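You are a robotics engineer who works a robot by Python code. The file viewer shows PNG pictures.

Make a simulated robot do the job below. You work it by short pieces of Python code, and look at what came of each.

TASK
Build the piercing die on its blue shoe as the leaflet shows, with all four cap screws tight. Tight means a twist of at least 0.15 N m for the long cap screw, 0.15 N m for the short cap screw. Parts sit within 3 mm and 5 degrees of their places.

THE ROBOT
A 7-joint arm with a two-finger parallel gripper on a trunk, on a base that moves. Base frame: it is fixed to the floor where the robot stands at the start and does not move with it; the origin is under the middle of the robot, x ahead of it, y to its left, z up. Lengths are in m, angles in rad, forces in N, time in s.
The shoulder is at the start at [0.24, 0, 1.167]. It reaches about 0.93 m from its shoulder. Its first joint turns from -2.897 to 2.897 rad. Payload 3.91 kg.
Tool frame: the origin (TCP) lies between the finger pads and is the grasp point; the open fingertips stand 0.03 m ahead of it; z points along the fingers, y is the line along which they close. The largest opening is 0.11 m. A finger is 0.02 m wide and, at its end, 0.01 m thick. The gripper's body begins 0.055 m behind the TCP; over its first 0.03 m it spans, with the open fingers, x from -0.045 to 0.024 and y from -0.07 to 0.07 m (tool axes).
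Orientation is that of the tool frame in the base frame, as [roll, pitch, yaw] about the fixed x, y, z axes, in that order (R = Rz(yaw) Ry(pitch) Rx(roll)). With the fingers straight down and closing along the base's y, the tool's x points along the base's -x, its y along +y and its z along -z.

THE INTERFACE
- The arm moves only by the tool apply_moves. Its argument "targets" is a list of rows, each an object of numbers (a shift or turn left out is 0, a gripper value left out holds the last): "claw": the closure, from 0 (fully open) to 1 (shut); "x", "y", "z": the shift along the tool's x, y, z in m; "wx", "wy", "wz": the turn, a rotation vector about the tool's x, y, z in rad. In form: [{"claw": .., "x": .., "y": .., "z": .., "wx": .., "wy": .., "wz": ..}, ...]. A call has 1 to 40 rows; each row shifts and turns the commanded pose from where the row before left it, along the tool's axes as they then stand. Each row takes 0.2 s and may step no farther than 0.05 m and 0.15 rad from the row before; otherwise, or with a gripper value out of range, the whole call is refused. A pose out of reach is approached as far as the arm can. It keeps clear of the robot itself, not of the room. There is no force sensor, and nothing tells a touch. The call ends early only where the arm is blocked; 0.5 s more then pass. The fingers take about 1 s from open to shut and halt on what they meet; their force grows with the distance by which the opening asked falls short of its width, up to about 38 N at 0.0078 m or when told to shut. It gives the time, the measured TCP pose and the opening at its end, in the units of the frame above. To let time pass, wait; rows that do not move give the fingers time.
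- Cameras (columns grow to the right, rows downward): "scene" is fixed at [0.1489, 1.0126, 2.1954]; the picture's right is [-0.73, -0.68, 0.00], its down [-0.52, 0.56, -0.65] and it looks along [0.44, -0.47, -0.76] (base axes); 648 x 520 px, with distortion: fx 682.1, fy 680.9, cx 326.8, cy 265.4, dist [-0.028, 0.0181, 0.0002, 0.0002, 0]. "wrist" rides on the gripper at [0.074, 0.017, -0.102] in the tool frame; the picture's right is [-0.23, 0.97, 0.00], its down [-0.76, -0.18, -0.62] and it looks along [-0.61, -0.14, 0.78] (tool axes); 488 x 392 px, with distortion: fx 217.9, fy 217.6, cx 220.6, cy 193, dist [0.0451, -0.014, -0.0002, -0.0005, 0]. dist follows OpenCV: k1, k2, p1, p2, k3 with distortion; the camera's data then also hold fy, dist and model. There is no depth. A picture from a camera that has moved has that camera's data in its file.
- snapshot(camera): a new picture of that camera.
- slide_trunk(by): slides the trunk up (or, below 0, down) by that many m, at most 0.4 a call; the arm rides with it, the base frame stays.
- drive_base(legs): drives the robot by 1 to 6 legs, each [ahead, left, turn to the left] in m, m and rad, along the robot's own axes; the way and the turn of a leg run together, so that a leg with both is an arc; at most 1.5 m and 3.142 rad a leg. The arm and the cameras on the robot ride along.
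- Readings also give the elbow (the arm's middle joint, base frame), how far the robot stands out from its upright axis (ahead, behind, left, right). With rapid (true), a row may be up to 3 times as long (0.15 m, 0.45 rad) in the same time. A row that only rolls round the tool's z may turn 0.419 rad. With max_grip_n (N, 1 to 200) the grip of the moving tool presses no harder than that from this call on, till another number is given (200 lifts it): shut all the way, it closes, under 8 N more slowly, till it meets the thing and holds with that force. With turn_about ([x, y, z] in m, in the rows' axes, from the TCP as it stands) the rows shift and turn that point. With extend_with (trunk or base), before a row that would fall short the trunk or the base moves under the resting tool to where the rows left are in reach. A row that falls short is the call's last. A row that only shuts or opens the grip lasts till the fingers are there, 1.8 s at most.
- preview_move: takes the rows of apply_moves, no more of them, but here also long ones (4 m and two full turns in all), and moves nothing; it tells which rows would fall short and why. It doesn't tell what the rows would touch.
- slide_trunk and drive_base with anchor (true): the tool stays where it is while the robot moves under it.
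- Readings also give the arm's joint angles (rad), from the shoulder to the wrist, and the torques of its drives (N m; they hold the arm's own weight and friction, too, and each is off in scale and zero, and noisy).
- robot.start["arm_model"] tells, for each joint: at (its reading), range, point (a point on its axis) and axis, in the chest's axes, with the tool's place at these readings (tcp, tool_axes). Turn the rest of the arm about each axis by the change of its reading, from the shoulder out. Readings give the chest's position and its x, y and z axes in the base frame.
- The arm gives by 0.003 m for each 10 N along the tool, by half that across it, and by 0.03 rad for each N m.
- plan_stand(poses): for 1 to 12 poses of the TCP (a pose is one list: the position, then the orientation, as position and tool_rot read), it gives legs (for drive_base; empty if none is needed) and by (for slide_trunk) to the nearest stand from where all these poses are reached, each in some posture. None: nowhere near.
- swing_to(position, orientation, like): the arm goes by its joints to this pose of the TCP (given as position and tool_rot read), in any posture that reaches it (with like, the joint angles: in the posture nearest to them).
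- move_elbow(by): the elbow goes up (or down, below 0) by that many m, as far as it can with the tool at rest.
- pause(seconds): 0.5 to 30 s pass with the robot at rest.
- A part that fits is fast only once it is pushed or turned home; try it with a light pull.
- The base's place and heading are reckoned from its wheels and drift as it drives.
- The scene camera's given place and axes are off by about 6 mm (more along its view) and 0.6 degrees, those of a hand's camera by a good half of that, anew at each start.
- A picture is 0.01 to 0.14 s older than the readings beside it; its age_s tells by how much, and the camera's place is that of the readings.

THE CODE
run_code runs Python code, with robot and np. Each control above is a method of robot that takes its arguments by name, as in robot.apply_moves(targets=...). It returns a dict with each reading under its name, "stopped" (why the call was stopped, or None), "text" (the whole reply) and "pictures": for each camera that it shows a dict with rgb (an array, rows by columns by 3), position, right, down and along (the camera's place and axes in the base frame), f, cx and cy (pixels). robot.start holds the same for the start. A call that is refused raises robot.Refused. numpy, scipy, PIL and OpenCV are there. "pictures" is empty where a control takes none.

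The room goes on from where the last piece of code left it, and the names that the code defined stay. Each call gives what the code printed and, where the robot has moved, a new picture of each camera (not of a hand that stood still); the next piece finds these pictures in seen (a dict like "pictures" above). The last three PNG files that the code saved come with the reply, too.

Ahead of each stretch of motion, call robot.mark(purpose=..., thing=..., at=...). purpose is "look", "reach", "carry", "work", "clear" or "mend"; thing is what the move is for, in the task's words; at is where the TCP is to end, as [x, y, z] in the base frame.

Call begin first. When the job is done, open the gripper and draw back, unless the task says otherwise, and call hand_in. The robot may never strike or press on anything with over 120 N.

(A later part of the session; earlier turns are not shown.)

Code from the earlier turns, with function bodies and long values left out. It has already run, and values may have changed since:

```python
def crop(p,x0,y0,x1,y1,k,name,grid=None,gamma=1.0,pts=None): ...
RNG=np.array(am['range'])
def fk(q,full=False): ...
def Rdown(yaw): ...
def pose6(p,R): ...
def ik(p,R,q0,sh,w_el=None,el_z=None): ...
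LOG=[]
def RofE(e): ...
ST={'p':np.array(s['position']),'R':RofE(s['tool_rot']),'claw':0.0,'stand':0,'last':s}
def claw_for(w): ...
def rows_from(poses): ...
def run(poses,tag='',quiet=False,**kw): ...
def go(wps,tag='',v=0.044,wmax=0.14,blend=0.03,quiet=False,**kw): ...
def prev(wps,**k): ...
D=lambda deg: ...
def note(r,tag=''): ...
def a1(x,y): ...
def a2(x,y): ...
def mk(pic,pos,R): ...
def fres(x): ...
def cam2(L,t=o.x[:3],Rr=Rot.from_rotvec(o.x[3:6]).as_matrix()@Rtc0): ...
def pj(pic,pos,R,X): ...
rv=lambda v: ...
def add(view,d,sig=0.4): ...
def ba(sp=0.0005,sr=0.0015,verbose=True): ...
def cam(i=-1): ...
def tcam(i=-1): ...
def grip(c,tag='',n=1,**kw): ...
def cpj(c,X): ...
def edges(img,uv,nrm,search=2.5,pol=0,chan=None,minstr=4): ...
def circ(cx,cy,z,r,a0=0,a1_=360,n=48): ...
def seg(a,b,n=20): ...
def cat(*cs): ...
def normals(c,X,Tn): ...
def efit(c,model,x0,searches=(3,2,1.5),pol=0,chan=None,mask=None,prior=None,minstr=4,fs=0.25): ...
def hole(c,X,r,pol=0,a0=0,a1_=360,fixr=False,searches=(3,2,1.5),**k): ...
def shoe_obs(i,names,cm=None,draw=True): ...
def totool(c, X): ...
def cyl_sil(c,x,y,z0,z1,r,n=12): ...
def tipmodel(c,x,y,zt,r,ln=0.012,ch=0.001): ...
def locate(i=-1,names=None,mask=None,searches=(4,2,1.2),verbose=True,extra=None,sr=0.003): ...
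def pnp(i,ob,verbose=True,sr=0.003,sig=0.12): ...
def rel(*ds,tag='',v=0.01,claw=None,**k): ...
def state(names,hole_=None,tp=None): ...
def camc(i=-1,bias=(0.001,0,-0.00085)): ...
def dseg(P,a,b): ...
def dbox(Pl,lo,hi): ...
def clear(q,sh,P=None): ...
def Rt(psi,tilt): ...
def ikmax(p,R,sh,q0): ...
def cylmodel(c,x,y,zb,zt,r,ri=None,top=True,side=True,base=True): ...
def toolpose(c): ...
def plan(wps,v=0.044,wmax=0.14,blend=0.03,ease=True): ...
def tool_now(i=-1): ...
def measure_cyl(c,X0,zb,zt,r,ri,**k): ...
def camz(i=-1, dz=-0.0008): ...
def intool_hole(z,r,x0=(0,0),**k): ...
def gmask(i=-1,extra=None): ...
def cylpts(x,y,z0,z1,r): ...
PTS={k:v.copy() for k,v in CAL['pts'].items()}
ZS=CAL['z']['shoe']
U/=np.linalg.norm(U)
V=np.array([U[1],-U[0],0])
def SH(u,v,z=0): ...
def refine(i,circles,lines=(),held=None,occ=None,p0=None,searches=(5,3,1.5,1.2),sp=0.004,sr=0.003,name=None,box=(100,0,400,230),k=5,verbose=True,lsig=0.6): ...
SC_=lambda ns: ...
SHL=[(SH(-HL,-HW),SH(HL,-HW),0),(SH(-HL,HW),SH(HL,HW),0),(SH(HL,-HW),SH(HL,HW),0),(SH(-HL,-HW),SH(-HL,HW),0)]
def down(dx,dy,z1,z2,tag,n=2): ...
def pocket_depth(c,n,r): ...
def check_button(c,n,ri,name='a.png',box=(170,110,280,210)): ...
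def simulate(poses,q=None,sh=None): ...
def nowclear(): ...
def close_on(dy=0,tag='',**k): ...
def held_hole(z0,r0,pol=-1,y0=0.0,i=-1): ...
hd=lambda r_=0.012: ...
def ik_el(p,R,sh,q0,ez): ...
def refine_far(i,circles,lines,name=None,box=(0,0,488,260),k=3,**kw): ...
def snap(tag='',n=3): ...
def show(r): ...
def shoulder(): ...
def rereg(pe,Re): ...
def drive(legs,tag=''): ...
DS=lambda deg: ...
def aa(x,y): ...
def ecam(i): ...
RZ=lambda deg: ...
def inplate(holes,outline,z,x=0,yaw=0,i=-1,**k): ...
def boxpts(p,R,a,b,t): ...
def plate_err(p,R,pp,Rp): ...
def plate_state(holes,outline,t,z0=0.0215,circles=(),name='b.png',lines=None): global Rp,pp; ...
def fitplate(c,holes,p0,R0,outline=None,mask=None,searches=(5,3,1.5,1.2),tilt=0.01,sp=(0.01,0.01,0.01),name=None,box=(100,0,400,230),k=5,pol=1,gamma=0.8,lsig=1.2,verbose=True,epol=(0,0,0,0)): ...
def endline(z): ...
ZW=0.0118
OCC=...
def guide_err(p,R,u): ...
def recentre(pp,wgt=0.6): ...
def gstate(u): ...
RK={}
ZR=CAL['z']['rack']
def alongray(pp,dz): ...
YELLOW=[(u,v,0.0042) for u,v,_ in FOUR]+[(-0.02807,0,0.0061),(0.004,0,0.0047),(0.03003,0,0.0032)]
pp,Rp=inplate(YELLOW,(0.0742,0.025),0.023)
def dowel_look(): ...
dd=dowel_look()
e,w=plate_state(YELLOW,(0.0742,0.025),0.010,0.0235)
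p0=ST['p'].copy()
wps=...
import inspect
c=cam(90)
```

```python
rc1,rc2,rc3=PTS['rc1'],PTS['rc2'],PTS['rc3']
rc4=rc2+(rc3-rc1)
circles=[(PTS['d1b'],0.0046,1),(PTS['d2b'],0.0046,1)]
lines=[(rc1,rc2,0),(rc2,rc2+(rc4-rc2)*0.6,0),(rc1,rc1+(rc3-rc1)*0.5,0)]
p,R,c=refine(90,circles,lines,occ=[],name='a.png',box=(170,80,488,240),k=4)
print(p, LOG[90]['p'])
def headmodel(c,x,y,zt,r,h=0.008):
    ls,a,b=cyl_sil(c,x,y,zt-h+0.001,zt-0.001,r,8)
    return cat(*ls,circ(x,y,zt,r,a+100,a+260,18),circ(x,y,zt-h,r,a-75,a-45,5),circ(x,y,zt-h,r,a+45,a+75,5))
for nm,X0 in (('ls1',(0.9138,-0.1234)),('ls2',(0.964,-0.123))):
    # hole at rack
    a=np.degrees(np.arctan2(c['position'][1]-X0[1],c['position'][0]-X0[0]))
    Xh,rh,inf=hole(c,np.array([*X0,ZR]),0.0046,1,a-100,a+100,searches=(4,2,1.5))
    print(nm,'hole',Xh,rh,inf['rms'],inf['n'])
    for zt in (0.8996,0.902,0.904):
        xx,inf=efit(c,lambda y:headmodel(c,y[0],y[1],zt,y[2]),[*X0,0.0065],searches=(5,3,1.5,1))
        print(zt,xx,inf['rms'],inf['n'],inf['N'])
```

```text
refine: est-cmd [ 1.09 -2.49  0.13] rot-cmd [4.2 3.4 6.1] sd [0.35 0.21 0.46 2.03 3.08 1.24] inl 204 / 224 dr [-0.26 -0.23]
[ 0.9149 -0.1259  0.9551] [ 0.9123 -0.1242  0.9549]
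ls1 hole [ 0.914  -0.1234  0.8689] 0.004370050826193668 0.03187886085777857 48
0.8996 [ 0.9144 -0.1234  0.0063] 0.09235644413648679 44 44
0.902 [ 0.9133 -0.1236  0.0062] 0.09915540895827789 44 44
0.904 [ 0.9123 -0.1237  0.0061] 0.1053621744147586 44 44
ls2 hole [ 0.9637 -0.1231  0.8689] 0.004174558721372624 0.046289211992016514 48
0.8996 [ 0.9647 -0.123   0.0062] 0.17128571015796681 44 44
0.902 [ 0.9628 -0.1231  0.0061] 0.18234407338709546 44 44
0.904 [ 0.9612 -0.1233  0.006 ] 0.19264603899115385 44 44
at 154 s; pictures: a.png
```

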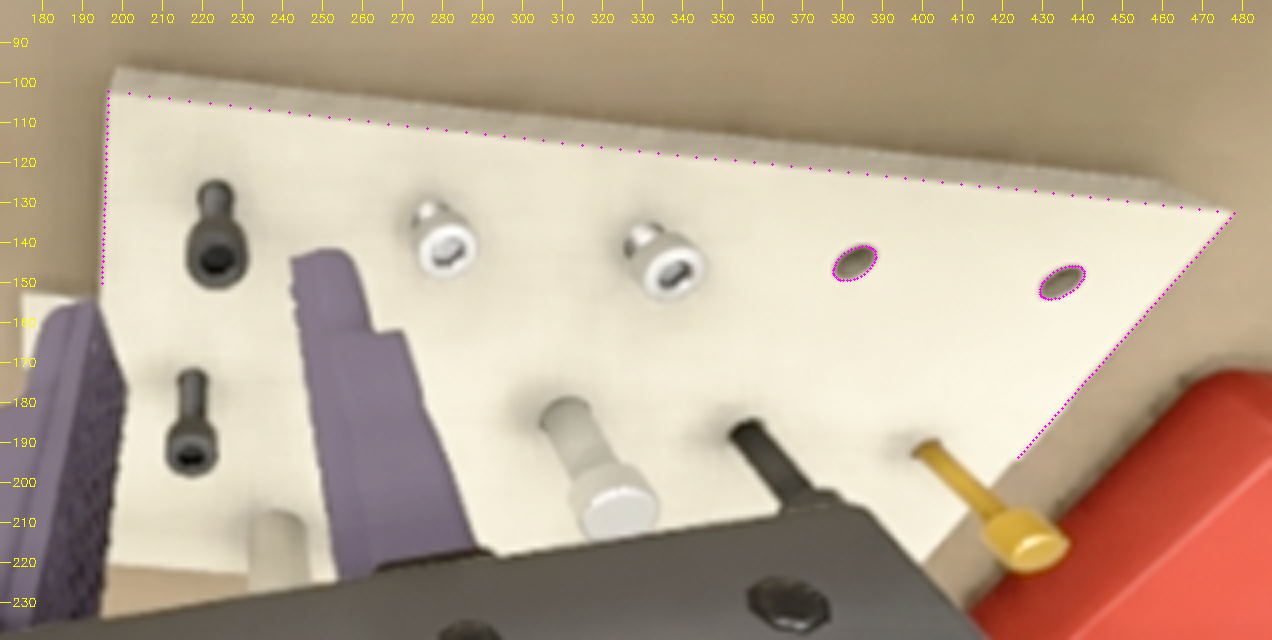

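```python
tip=p+R@np.array([0,0,0.055]);print(tip)
d=np.array([0.9140,-0.1234])-(p+R@np.array([0,0,0.028]))[:2];print(d*1e3)
robot.mark(purpose="reach",thing="long cap screw",at=[0.914,-0.1234,0.9255])
r=down(d[0]*1e3,d[1]*1e3,15,29.5,'ls1 grasp',n=2)
p,R,c=refine(-1,circles,lines,occ=[],name='a.png',box=(170,60,488,240),k=4,p0=ST['p']-np.r_[d,0])
print(p)
tc=tcam()
zt=(R.T@(np.array([0.914,-0.1234,0.9005])-p));print('head top in tool',zt)
crop(tc,170,110,270,200,10,'b.png',10,gamma=0.6,pts=cpj(tc,np.r_[circ(0,0,0.025,0.0063)[0]]))
```

```text
[ 0.9147 -0.1257  0.9001]
[-0.7955  2.3696]
t 154.7 pos [ 0.9132 -0.1231  0.9256] err [ 0.2 -2.1  0.1] rot [-0.1  2.1 -1.8] w 0.032 stop None view 91
   q [-0.265, 1.784, 1.841, 1.824, -1.717, -1.258, -1.857] tq [0.05, 10.76, -5.52, -2.12, 0.14, -0.1, 0.2] elbow z 1.2359
refine: est-cmd [ 1.13 -2.21  0.5 ] rot-cmd [3.5 1.5 5.7] sd [0.28 0.17 0.38 1.69 2.72 1.15] inl 183 / 189 dr [-0.22 -0.17]
[ 0.9141 -0.1232  0.926 ]
head top in tool [ 0.0002 -0.0002  0.0255]
at 155 s; pictures: scene, wrist, a.png, b.png
```

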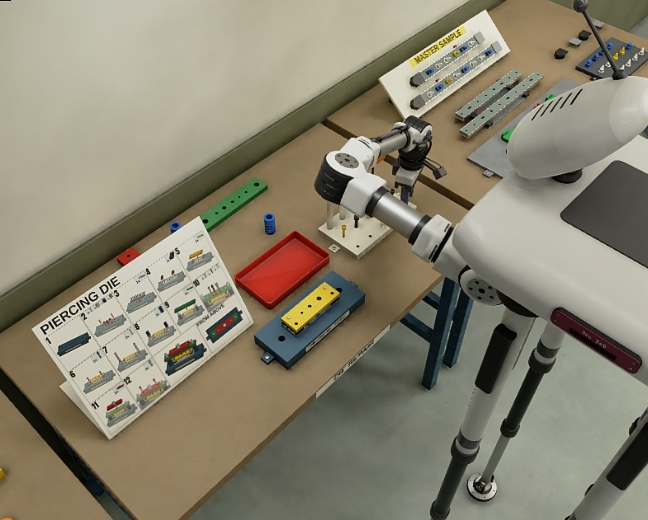

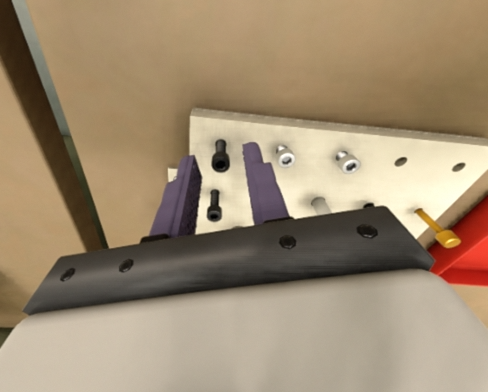

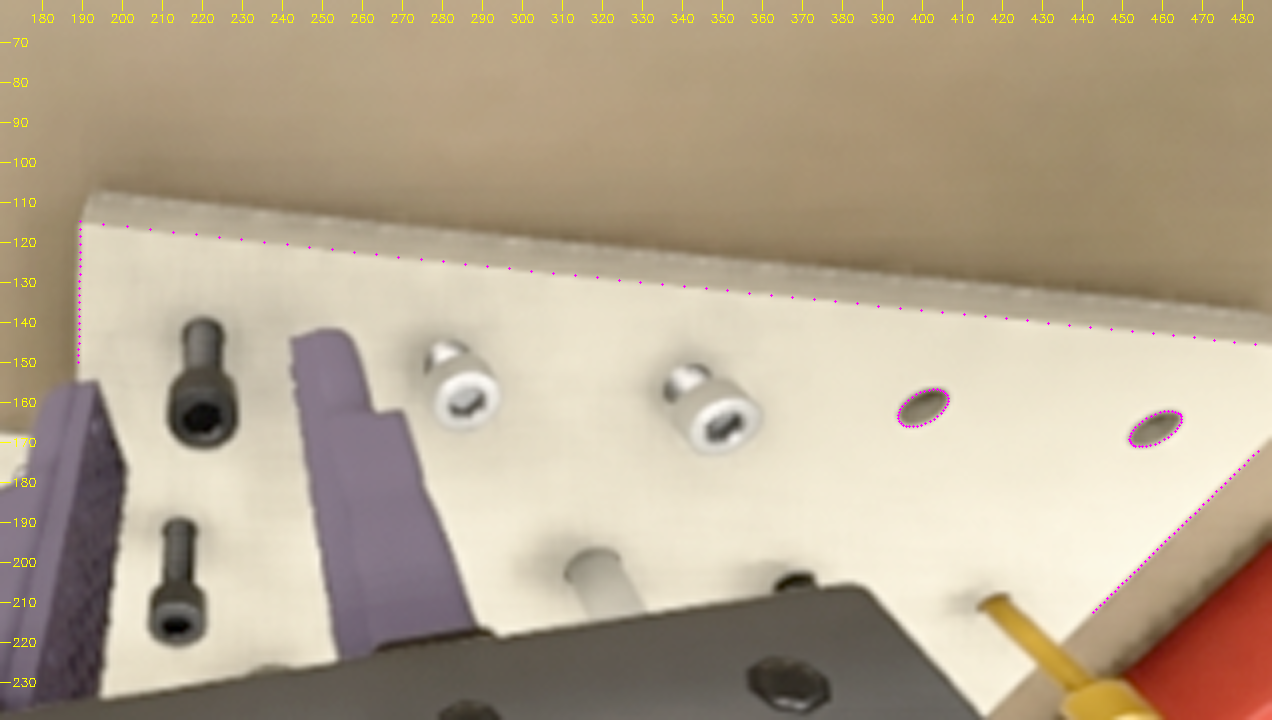

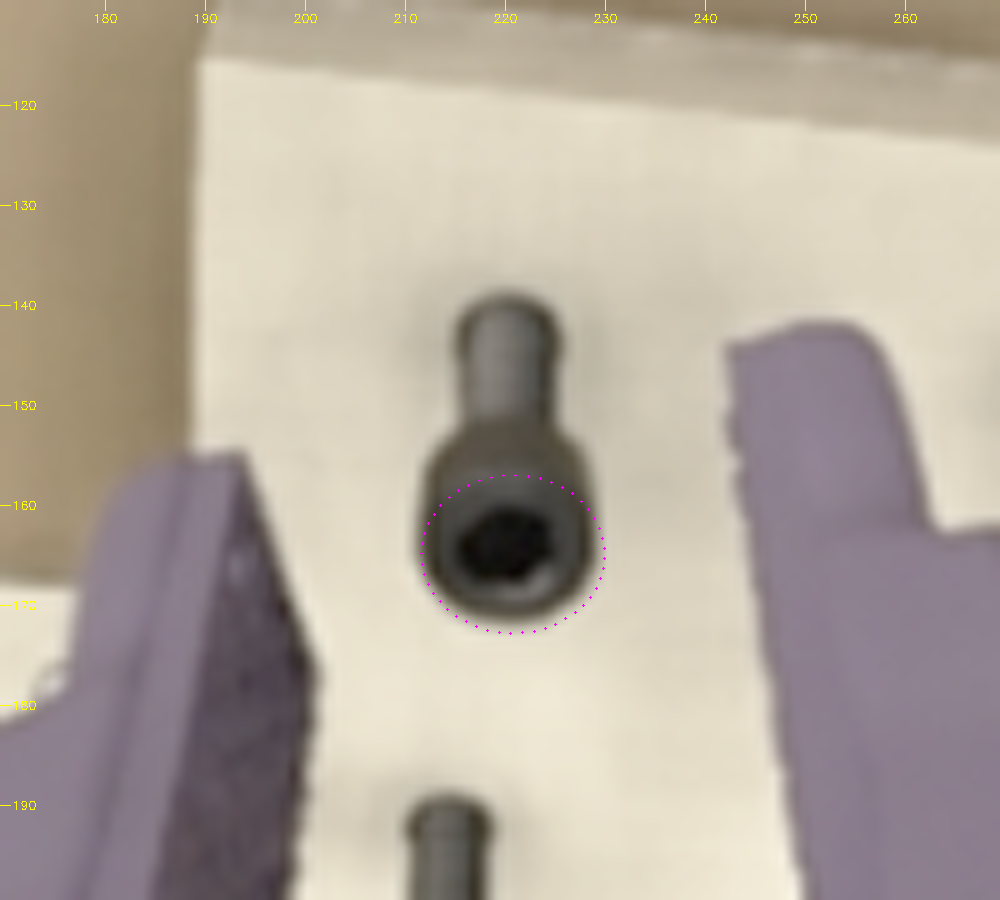

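```python
pp=ST['p']+[0.0003,0,-0.001]
r=run([(pp,ST['R'],1.0),(pp,ST['R'],None)],'ls1 closed')
assert 0.008<r['gripper_width']<0.0135
robot.mark(purpose="carry",thing="long cap screw",at=[0.8285,0.2659,0.965])
r=go([(pp+[0,0,0.012],None,None),(pp+[0,0,0.045],None,None)],'ls1 lifted',v=0.025)
tc=tcam()
crop(tc,170,110,270,200,10,'b.png',10,gamma=0.6)
crop(tcam(-2),170,110,270,200,10,'a.png',10,gamma=0.6)
```

```text
t 155.5 pos [ 0.9131 -0.1232  0.9257] err [-0.2 -2.2  1.2] rot [-0.1  2.1 -1.8] w 0.0119 stop None view 92
   q [-0.265, 1.784, 1.841, 1.824, -1.717, -1.258, -1.857] tq [-0.18, 10.38, -5.45, -2.35, 0.05, -0.2, 0.29] elbow z 1.2359
t 156.3 pos [ 0.9134 -0.1229  0.9717] err [ 0.1 -1.9  2.2] rot [-1.2  1.7 -1.8] w 0.0116 stop None view 93
   q [-0.283, 1.85, 1.775, 1.829, -1.796, -1.307, -1.838] tq [0.73, 9.95, -5.4, -3.01, 0.04, -0.2, 0.22] elbow z 1.2625
at 156 s; pictures: scene, wrist, b.png, a.png
```

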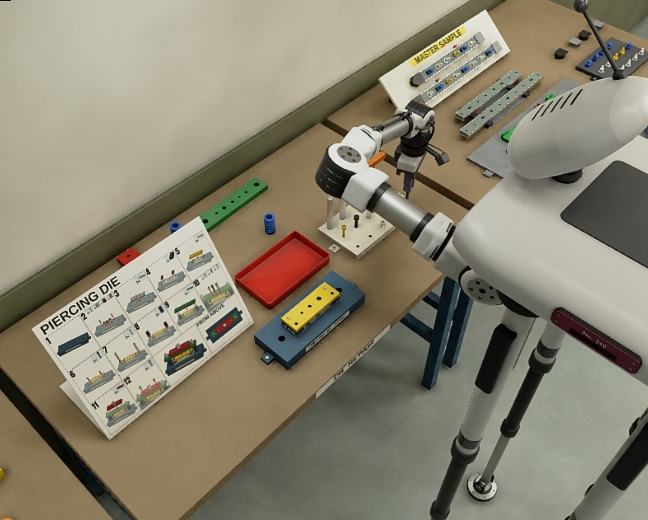

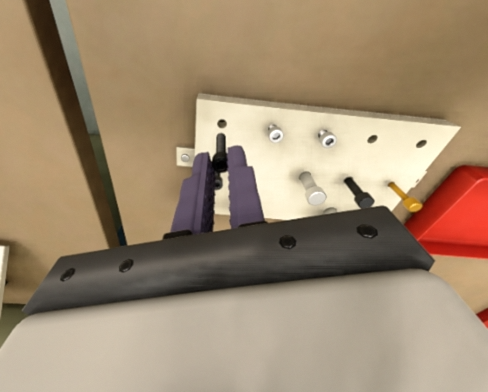

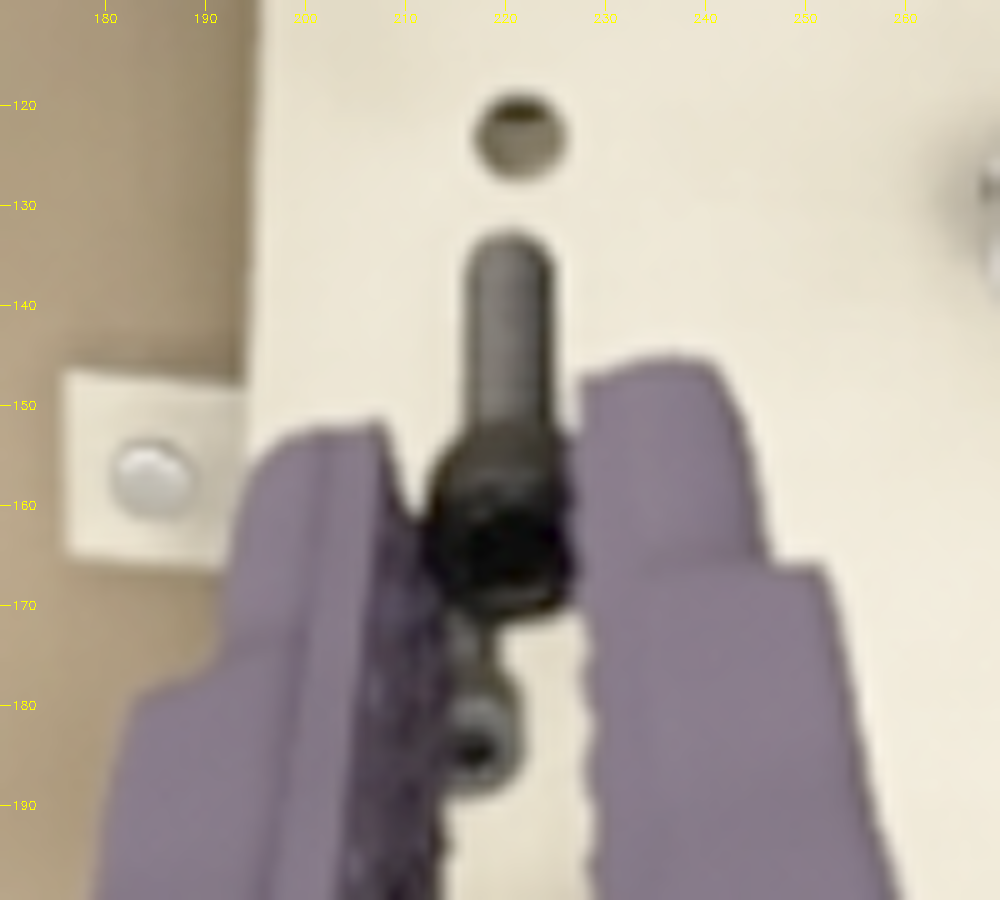

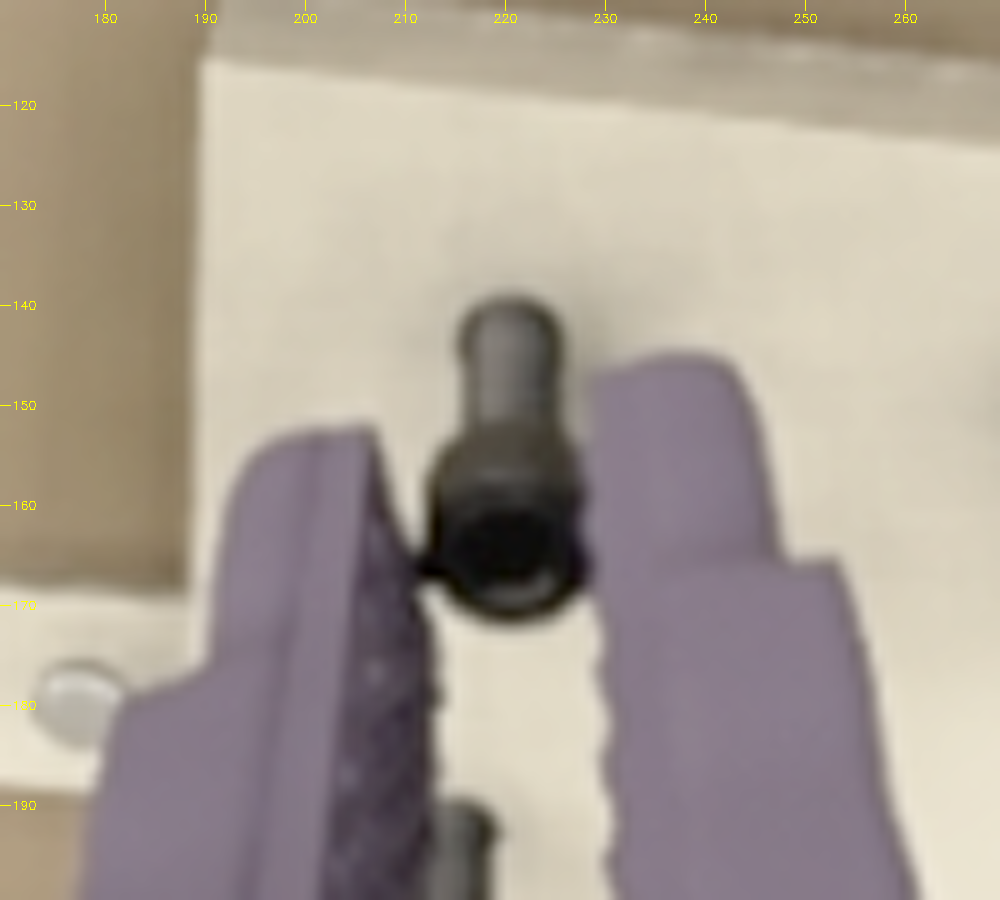

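```python
tc=tcam()
def shankfit(tc,x0,z0,r0=0.0036,ln=0.016):
    def m(y):
        ls,a,b=cyl_sil(tc,x0,y[0],y[1]-ln,y[1]-0.003,y[2],14)
        return cat(*ls,circ(x0,y[0],y[1],y[3],a-45,a+45,10))
    xx,inf=efit(tc,m,[0,z0,r0,r0-0.0006],searches=(4,2,1.5),prior=lambda y:[(y[3]-y[2]+0.0006)*5e3])
    return xx,inf
for x0 in (0,0.0005,0.001):
    xx,inf=shankfit(tc,x0,0.070);print(x0,xx,inf['rms'],inf['n'],inf['N'])
crop(tc,190,110,250,180,12,'b.png',10,gamma=0.6,pts=inf['uv'])
# head in tool before closing (view 91) and after
for i in (91,92):
    t_=tcam(i)
    Xh,rh,inf=hole(t_,np.array([0,0,0.9255-ZR+0.0005]),0.0044,-1,-90,110,searches=(3,2,1.5));print('rack hole in tool',Xh,rh,inf['rms'],inf['n'])
xx,inf=efit(tcam(91),lambda y:circ(y[0],y[1],0.0255,y[2],100,290,24),[0,0,0.0062],searches=(3,2,1.5));print(xx,inf['rms'],inf['n'])
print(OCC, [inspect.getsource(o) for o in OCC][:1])
print(YELLOW)
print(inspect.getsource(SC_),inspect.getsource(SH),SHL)
```

```text
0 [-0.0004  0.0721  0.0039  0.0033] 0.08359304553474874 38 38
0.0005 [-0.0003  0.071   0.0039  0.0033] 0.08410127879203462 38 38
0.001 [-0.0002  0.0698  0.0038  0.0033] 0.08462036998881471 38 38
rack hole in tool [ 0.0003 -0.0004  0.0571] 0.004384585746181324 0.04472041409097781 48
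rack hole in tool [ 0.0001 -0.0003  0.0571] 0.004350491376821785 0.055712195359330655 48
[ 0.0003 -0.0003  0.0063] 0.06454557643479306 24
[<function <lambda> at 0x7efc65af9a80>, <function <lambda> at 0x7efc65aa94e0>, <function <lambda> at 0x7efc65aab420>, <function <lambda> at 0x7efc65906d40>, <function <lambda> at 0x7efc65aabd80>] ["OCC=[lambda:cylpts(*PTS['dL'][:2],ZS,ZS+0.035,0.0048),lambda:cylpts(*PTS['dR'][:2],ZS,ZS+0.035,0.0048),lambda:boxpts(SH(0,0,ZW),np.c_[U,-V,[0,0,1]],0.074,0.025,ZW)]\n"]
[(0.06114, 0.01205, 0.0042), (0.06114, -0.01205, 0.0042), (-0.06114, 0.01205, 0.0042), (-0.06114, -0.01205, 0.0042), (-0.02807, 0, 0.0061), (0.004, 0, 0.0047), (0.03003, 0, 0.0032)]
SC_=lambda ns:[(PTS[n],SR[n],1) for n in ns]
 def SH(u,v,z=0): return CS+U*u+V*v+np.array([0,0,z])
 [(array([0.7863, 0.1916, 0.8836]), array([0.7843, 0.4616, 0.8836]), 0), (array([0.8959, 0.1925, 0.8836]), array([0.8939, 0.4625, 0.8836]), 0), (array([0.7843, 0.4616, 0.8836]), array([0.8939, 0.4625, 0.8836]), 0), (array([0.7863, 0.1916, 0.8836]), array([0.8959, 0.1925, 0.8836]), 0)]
at 156 s; pictures: b.png
```

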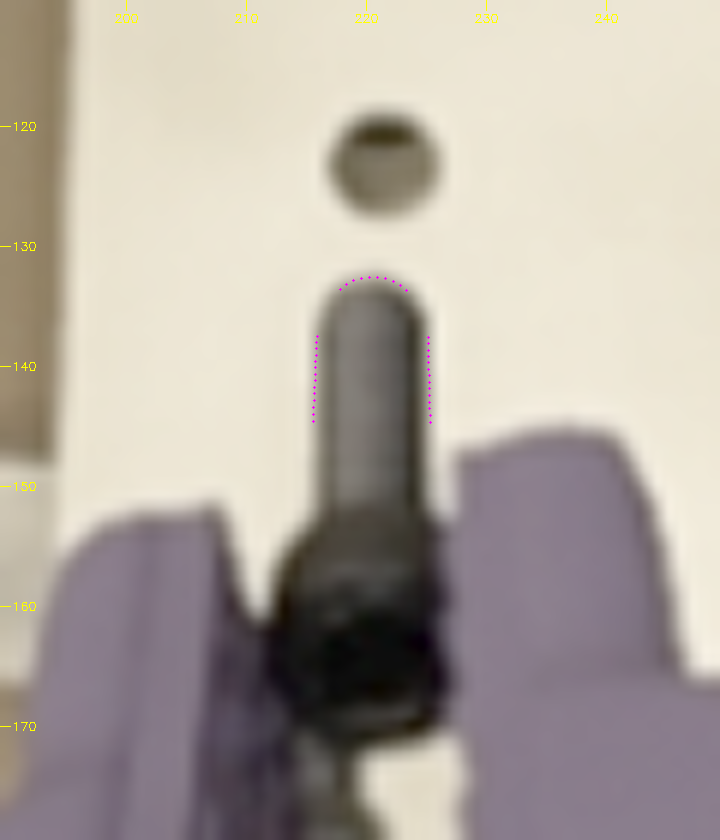

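```python
print(RNG[6])
ZY=ZS+0.0317
OCC.append(lambda:boxpts(SH(0,0,0.0317),np.c_[U,-V,[0,0,1]],0.074,0.025,0.0317))
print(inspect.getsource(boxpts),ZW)
tgt=np.array([*PTS['sR'][:2],ZY+0.0715+0.005])
wps=[(np.array([0.905,-0.08,1.005]),D(208),None),(np.array([0.835,0.225,1.008]),DS(280),None),(tgt,DS(280),None)]
q=simulate(plan(wps));prev(wps)
```

```text
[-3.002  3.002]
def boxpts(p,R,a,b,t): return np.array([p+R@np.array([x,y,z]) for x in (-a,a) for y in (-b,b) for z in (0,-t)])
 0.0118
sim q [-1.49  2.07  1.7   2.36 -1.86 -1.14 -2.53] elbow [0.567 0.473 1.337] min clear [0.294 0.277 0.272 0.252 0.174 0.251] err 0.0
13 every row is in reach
at 156 s; pictures: scene, wrist
```

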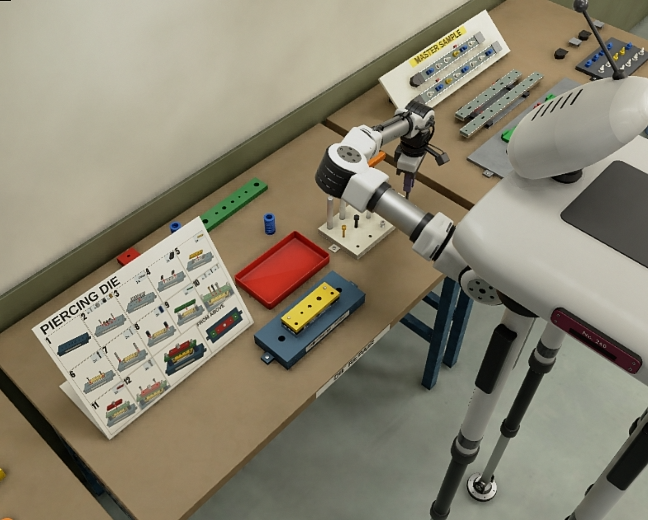

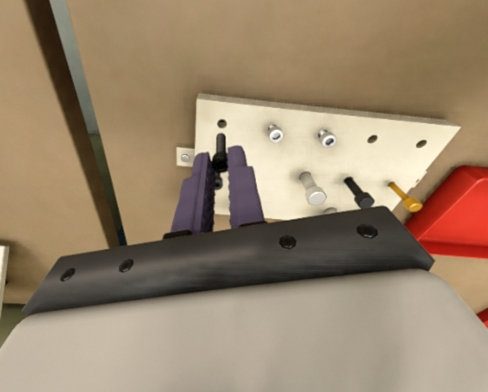

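```python
wps=[(np.array([0.905,-0.08,1.005]),D(208),None),(np.array([0.835,0.225,1.008]),DS(290),None),(tgt,DS(290),None)]
r=go(wps,'ls1 hover')
HELD=[cylpts(0,0,0.025,0.072,0.0045)]
p,R,c=refine(-1,SC_(['pR']),SHL,held=HELD,name='a.png',box=(100,40,400,230),k=4)
tc=tcam();xx,inf=shankfit(tc,0.0003,0.0715);print(xx,inf['rms'],inf['n'])
Xh,rh,inf=hole(c,np.array([*PTS['sR'][:2],ZY]),0.0045,1,mask=gmask(-1,[cpj(tc,HELD[0])]));print(Xh,rh,inf['rms'],inf['n'])
print('tip',p+R@np.array([0.0003,xx[0],xx[1]]))
crop(c,180,100,270,180,10,'b.png',10,gamma=0.6)
```

```text
t 159.6 pos [0.8284 0.2655 0.9936] err [-0.1 -0.4  1.8] rot [-0.7  4.7 -1.1] w 0.0116 stop None view 94
   q [-1.499, 1.904, 1.618, 2.353, -1.784, -1.307, -2.742] tq [0.26, 8.08, -4.81, -2.4, -0.06, -0.25, 0.19] elbow z 1.2865
refine: est-cmd [ 0.46 -0.64  1.46] rot-cmd [-1.8  4.7  1.9] sd [0.34 0.36 0.45 3.17 2.9  1.94] inl 157 / 162 dr [0.05]
[-0.0002  0.0769  0.004   0.0034] 0.09875985540284721 38
[0.8285 0.2659 0.9153] 0.0045 9 0
tip [0.829  0.2649 0.9163]
at 160 s; pictures: scene, wrist, a.png, b.png
```

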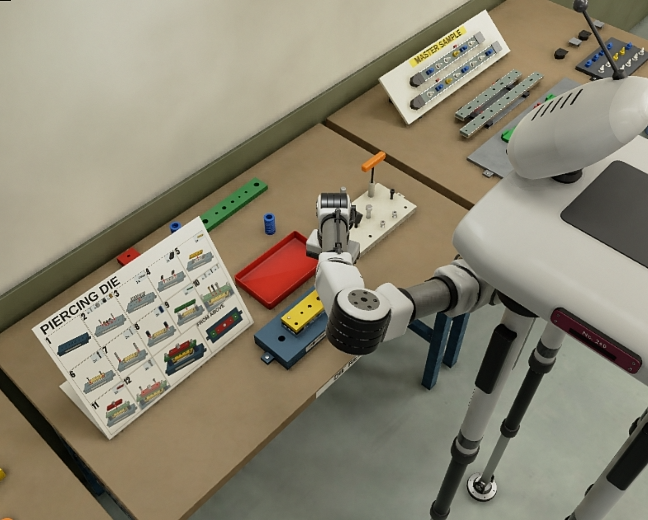

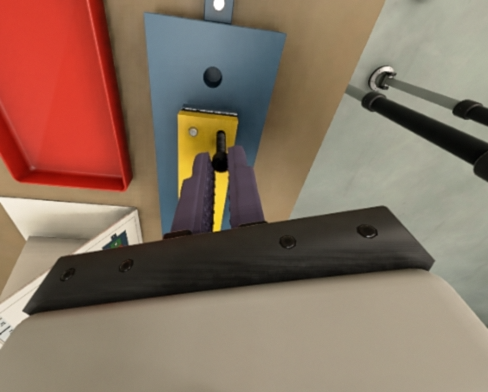

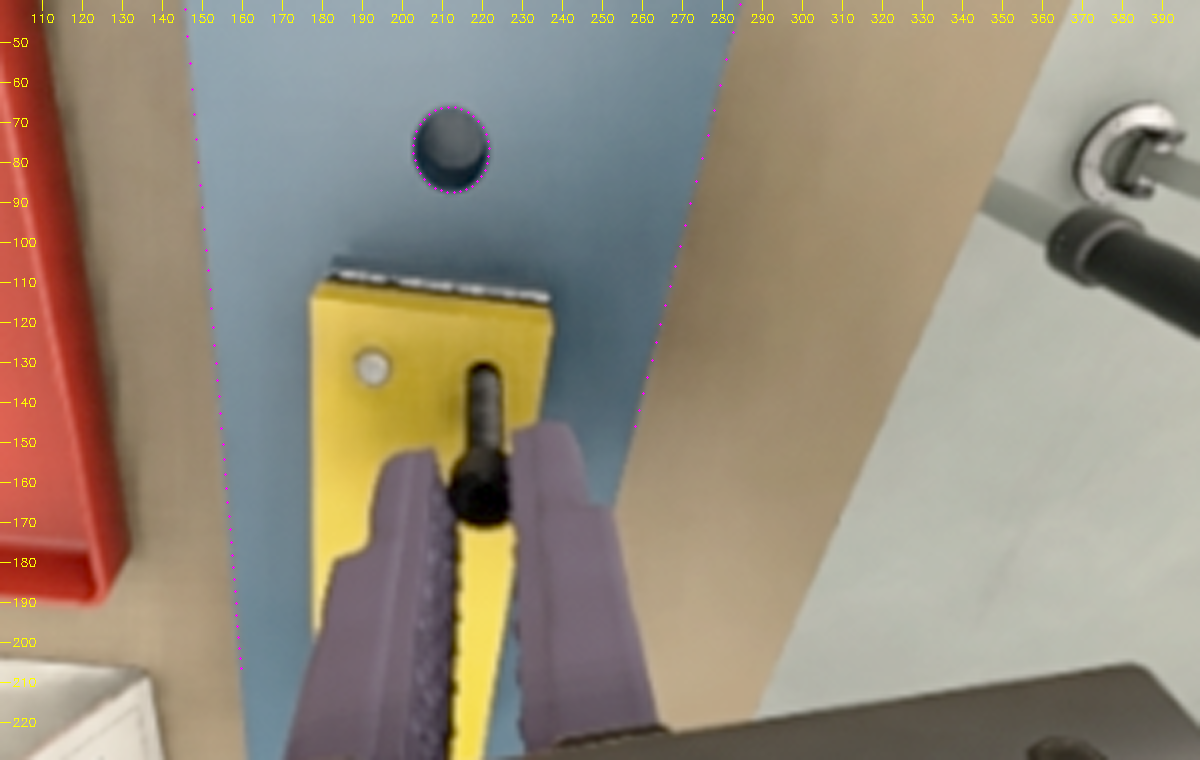

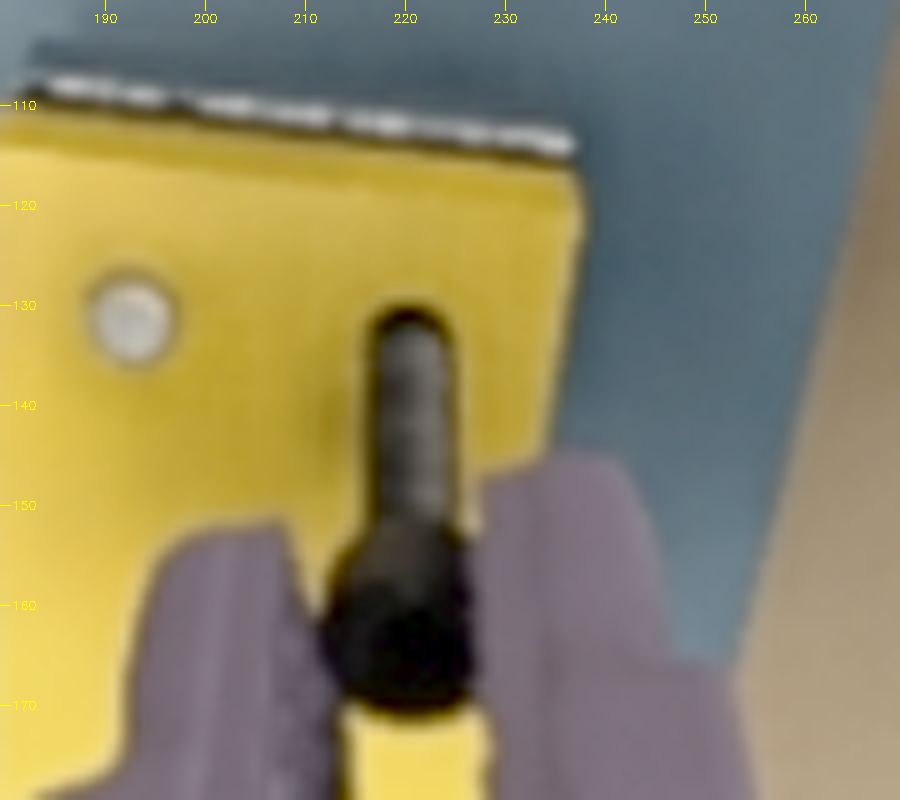

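```python
tipT=np.array([0.0003,-0.0003,0.0715]);tip=p+R@tipT;print(tip)
d=(PTS['sR'][:2]+[0.0001,0.0001]-tip[:2])*1e3;print(d)
r=down(d[0],d[1],4,20,'ls1 in1',n=3)
p,R,c=refine(-1,SC_(['pR']),SHL,held=HELD,name='a.png',box=(100,40,400,230),k=4)
print('tip',p+R@tipT)
crop(c,180,100,270,180,10,'b.png',10,gamma=0.6)
```

```text
[0.829  0.2649 0.9218]
[-0.4089  1.0465]
t 160.8 pos [0.8285 0.2665 0.9745] err [ 0.4 -0.4  2.7] rot [-0.7  4.7 -1.1] w 0.0116 stop None view 95
   q [-1.485, 1.88, 1.672, 2.356, -1.728, -1.286, -2.758] tq [-0.54, 7.5, -4.85, -2.1, 0.22, -0.1, 0.21] elbow z 1.2746
refine: est-cmd [ 0.71 -1.39  2.07] rot-cmd [-1.8  5.   0.3] sd [0.28 0.29 0.38 3.14 2.89 1.67] inl 149 / 162 dr [0.02]
tip [0.8289 0.2652 0.9024]
at 161 s; pictures: scene, wrist, a.png, b.png
```

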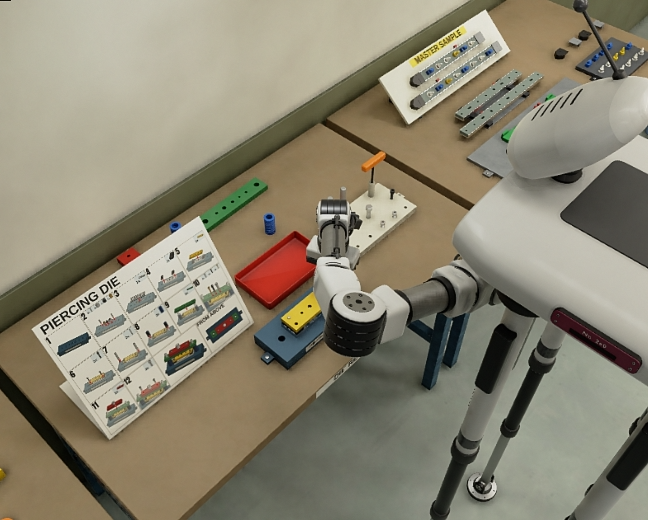

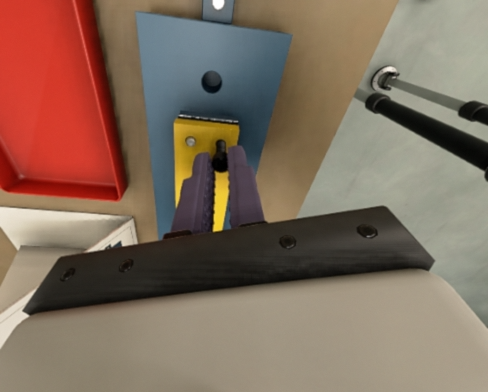

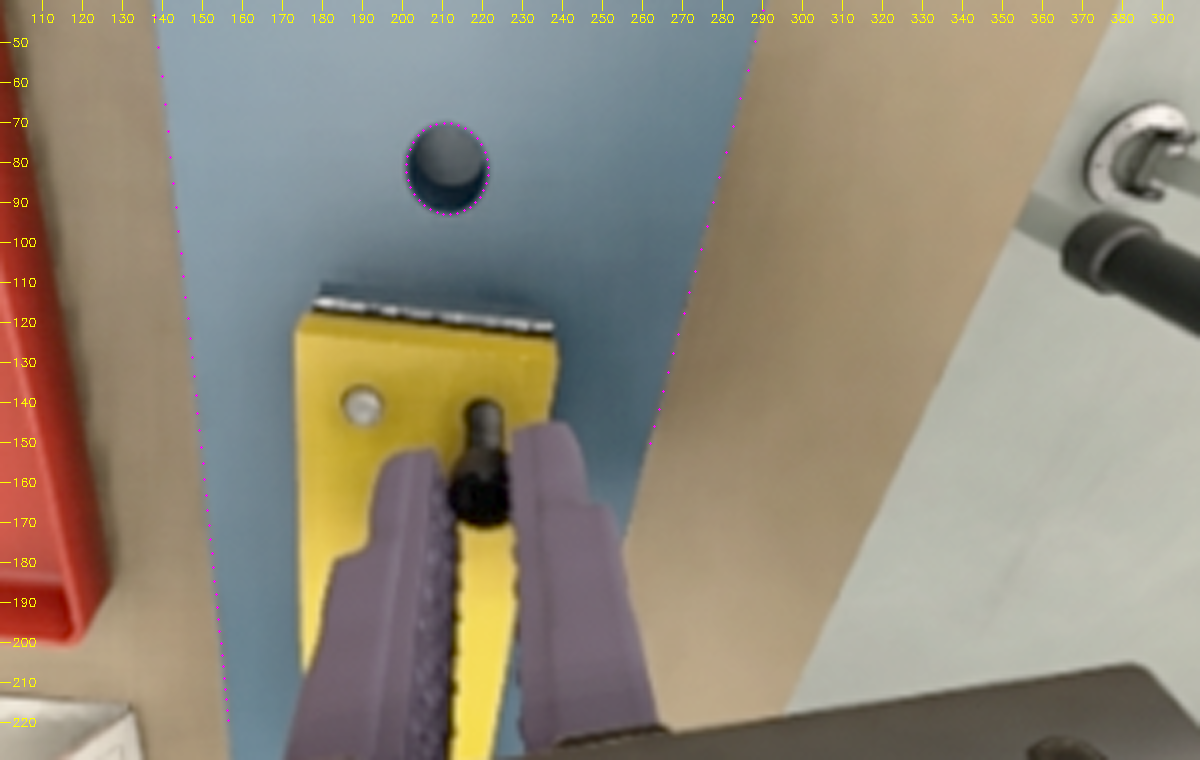

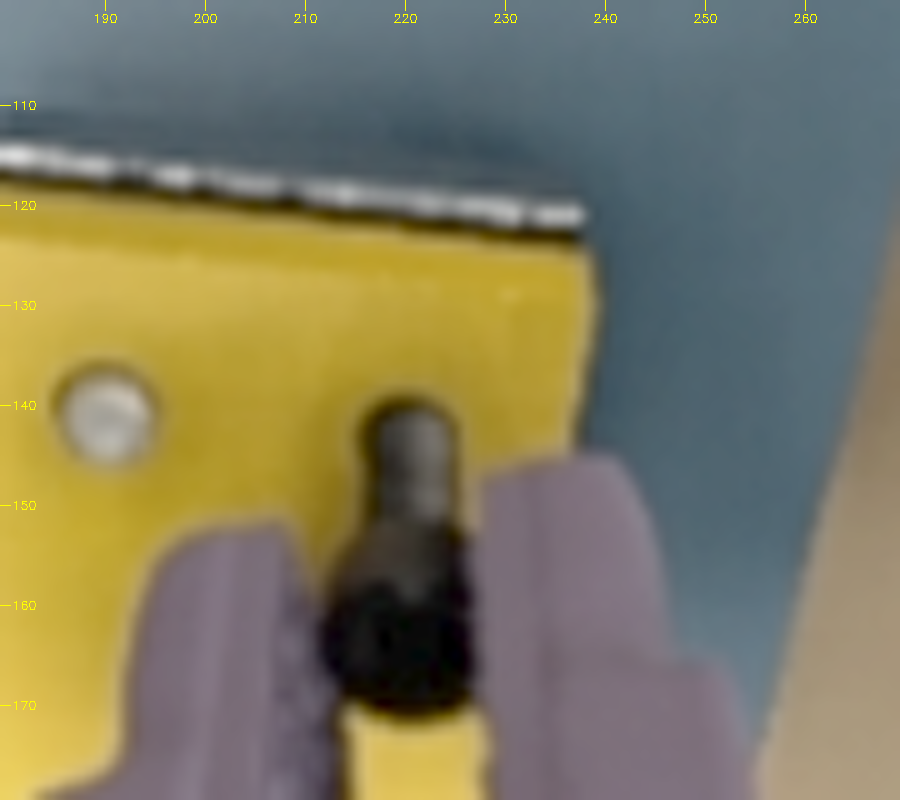

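```python
r=down(-0.3,0.6,5,21,'ls1 in2',n=3)
p,R,c=refine(-1,SC_(['pR']),SHL,held=HELD,name='a.png',box=(100,40,400,230),k=4)
print('tip',p+R@tipT,'above shoe',(p+R@tipT)[2]-ZS)
crop(c,180,100,270,180,10,'b.png',10,gamma=0.6)
```

```text
t 161.8 pos [0.8284 0.2661 0.9541] err [ 0.6 -1.4  3.3] rot [-0.3  3.7 -3.1] w 0.0117 stop None view 96
   q [-1.471, 1.868, 1.728, 2.356, -1.679, -1.253, -2.77] tq [-1.31, 6.99, -3.42, -1.28, 0.16, -0.25, 0.15] elbow z 1.2669
refine: est-cmd [ 0.55 -1.44  3.68] rot-cmd [-2.4  4.4  0.3] sd [0.23 0.27 0.33 3.72 2.9  1.75] inl 140 / 162 dr [0.03]
tip [0.8284 0.2657 0.883 ] above shoe -0.000616672696638787
at 162 s; pictures: scene, wrist, a.png, b.png
```

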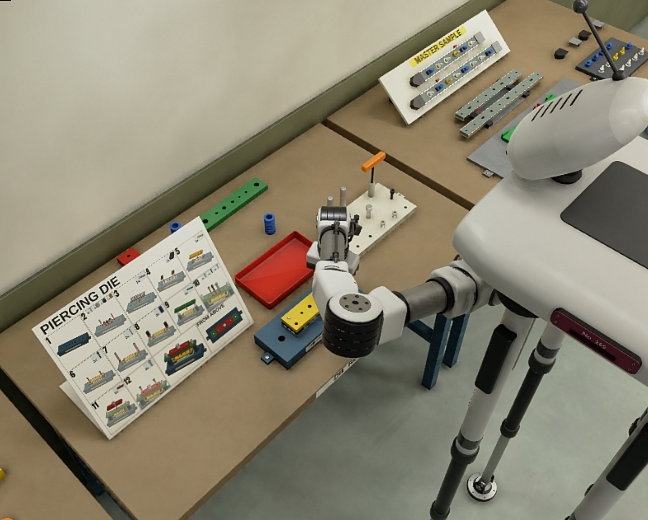

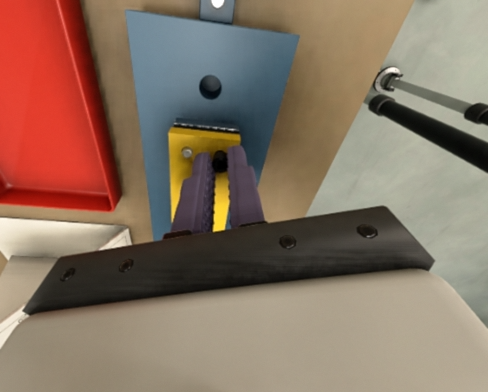

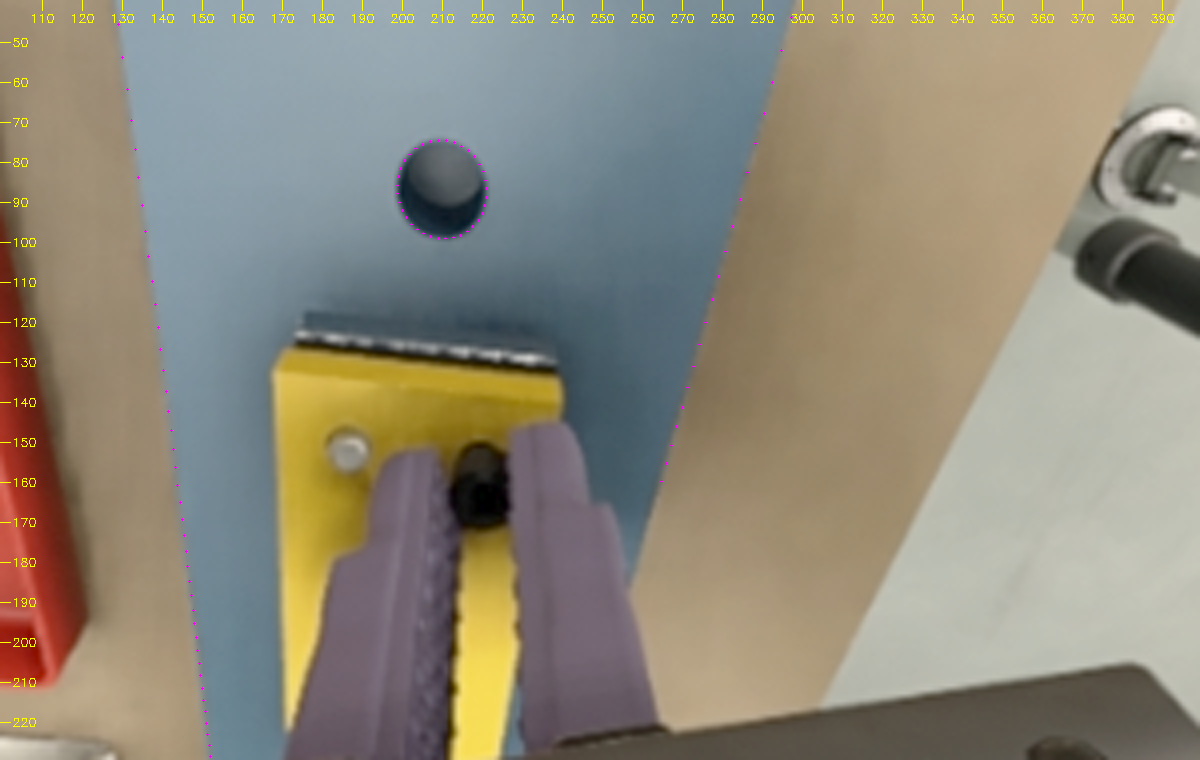

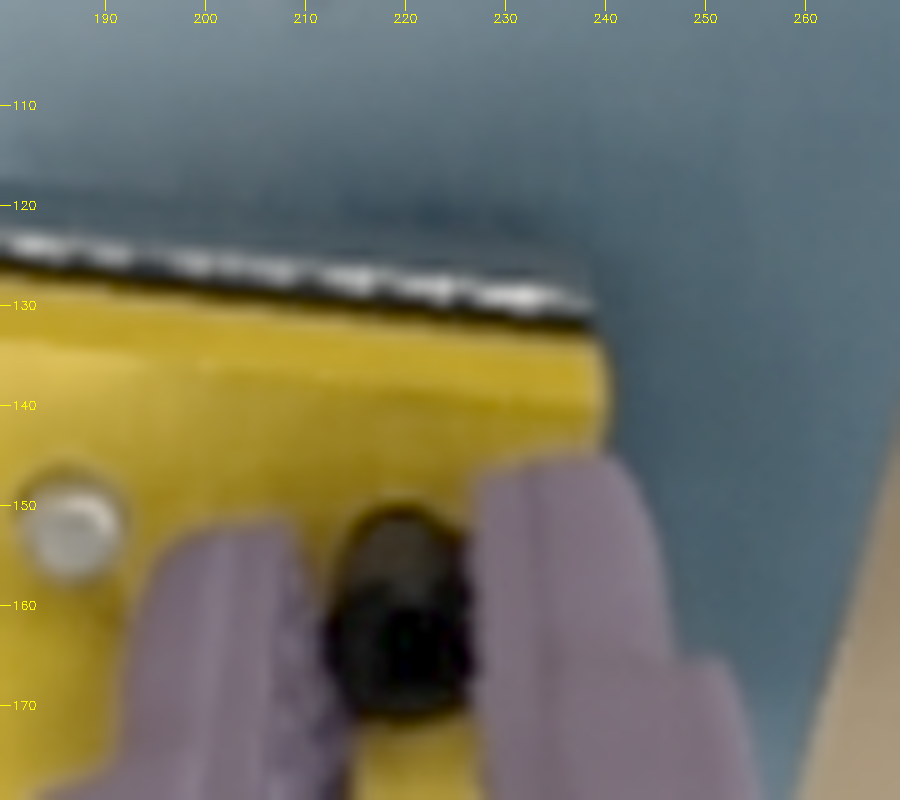

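```python
def roll(ang,tag='',step=0.41,dz=0,quiet=False,claw=None):
    n=int(np.ceil(abs(ang)/step-1e-9));p0,R0=ST['p'].copy(),ST['R'].copy();ps=[]
    for k in range(1,n+1): ps.append((p0,R0@rv([0,0,ang*k/n]),claw))
    return run(ps,tag,quiet)
robot.mark(purpose="work",thing="long cap screw",at=[0.8285,0.2659,0.952])
r=roll(np.pi*0.9,'ls1 turn a')
p,R,c=refine(-1,SC_(['pR','pL']),SHL,held=HELD,name='a.png',box=(0,0,488,260),k=3)
print('tip',p+R@tipT,'above shoe',(p+R@tipT)[2]-ZS)
crop(c,180,100,270,180,10,'b.png',10,gamma=0.6)
```

```text
t 163.6 pos [0.8274 0.2662 0.9533] err [-0.4 -1.3  2.5] rot [-3.3 -0.6  3.1] w 0.0115 stop None view 97
   q [-1.484, 1.77, 1.691, 2.356, -1.632, -1.346, 0.044] tq [-0.85, 8.11, -3.38, -1.31, -0.06, -0.63, 0.25] elbow z 1.239
refine: est-cmd [ 0.92 -1.71  2.26] rot-cmd [-3.3 -0.5  9.1] sd [0.26 0.59 0.45 2.79 2.9  2.71] inl 82 / 86 dr [-0.29  0.  ]
tip [0.8284 0.2656 0.8816] above shoe -0.002044450393515751
at 164 s; pictures: scene, wrist, a.png, b.png
```

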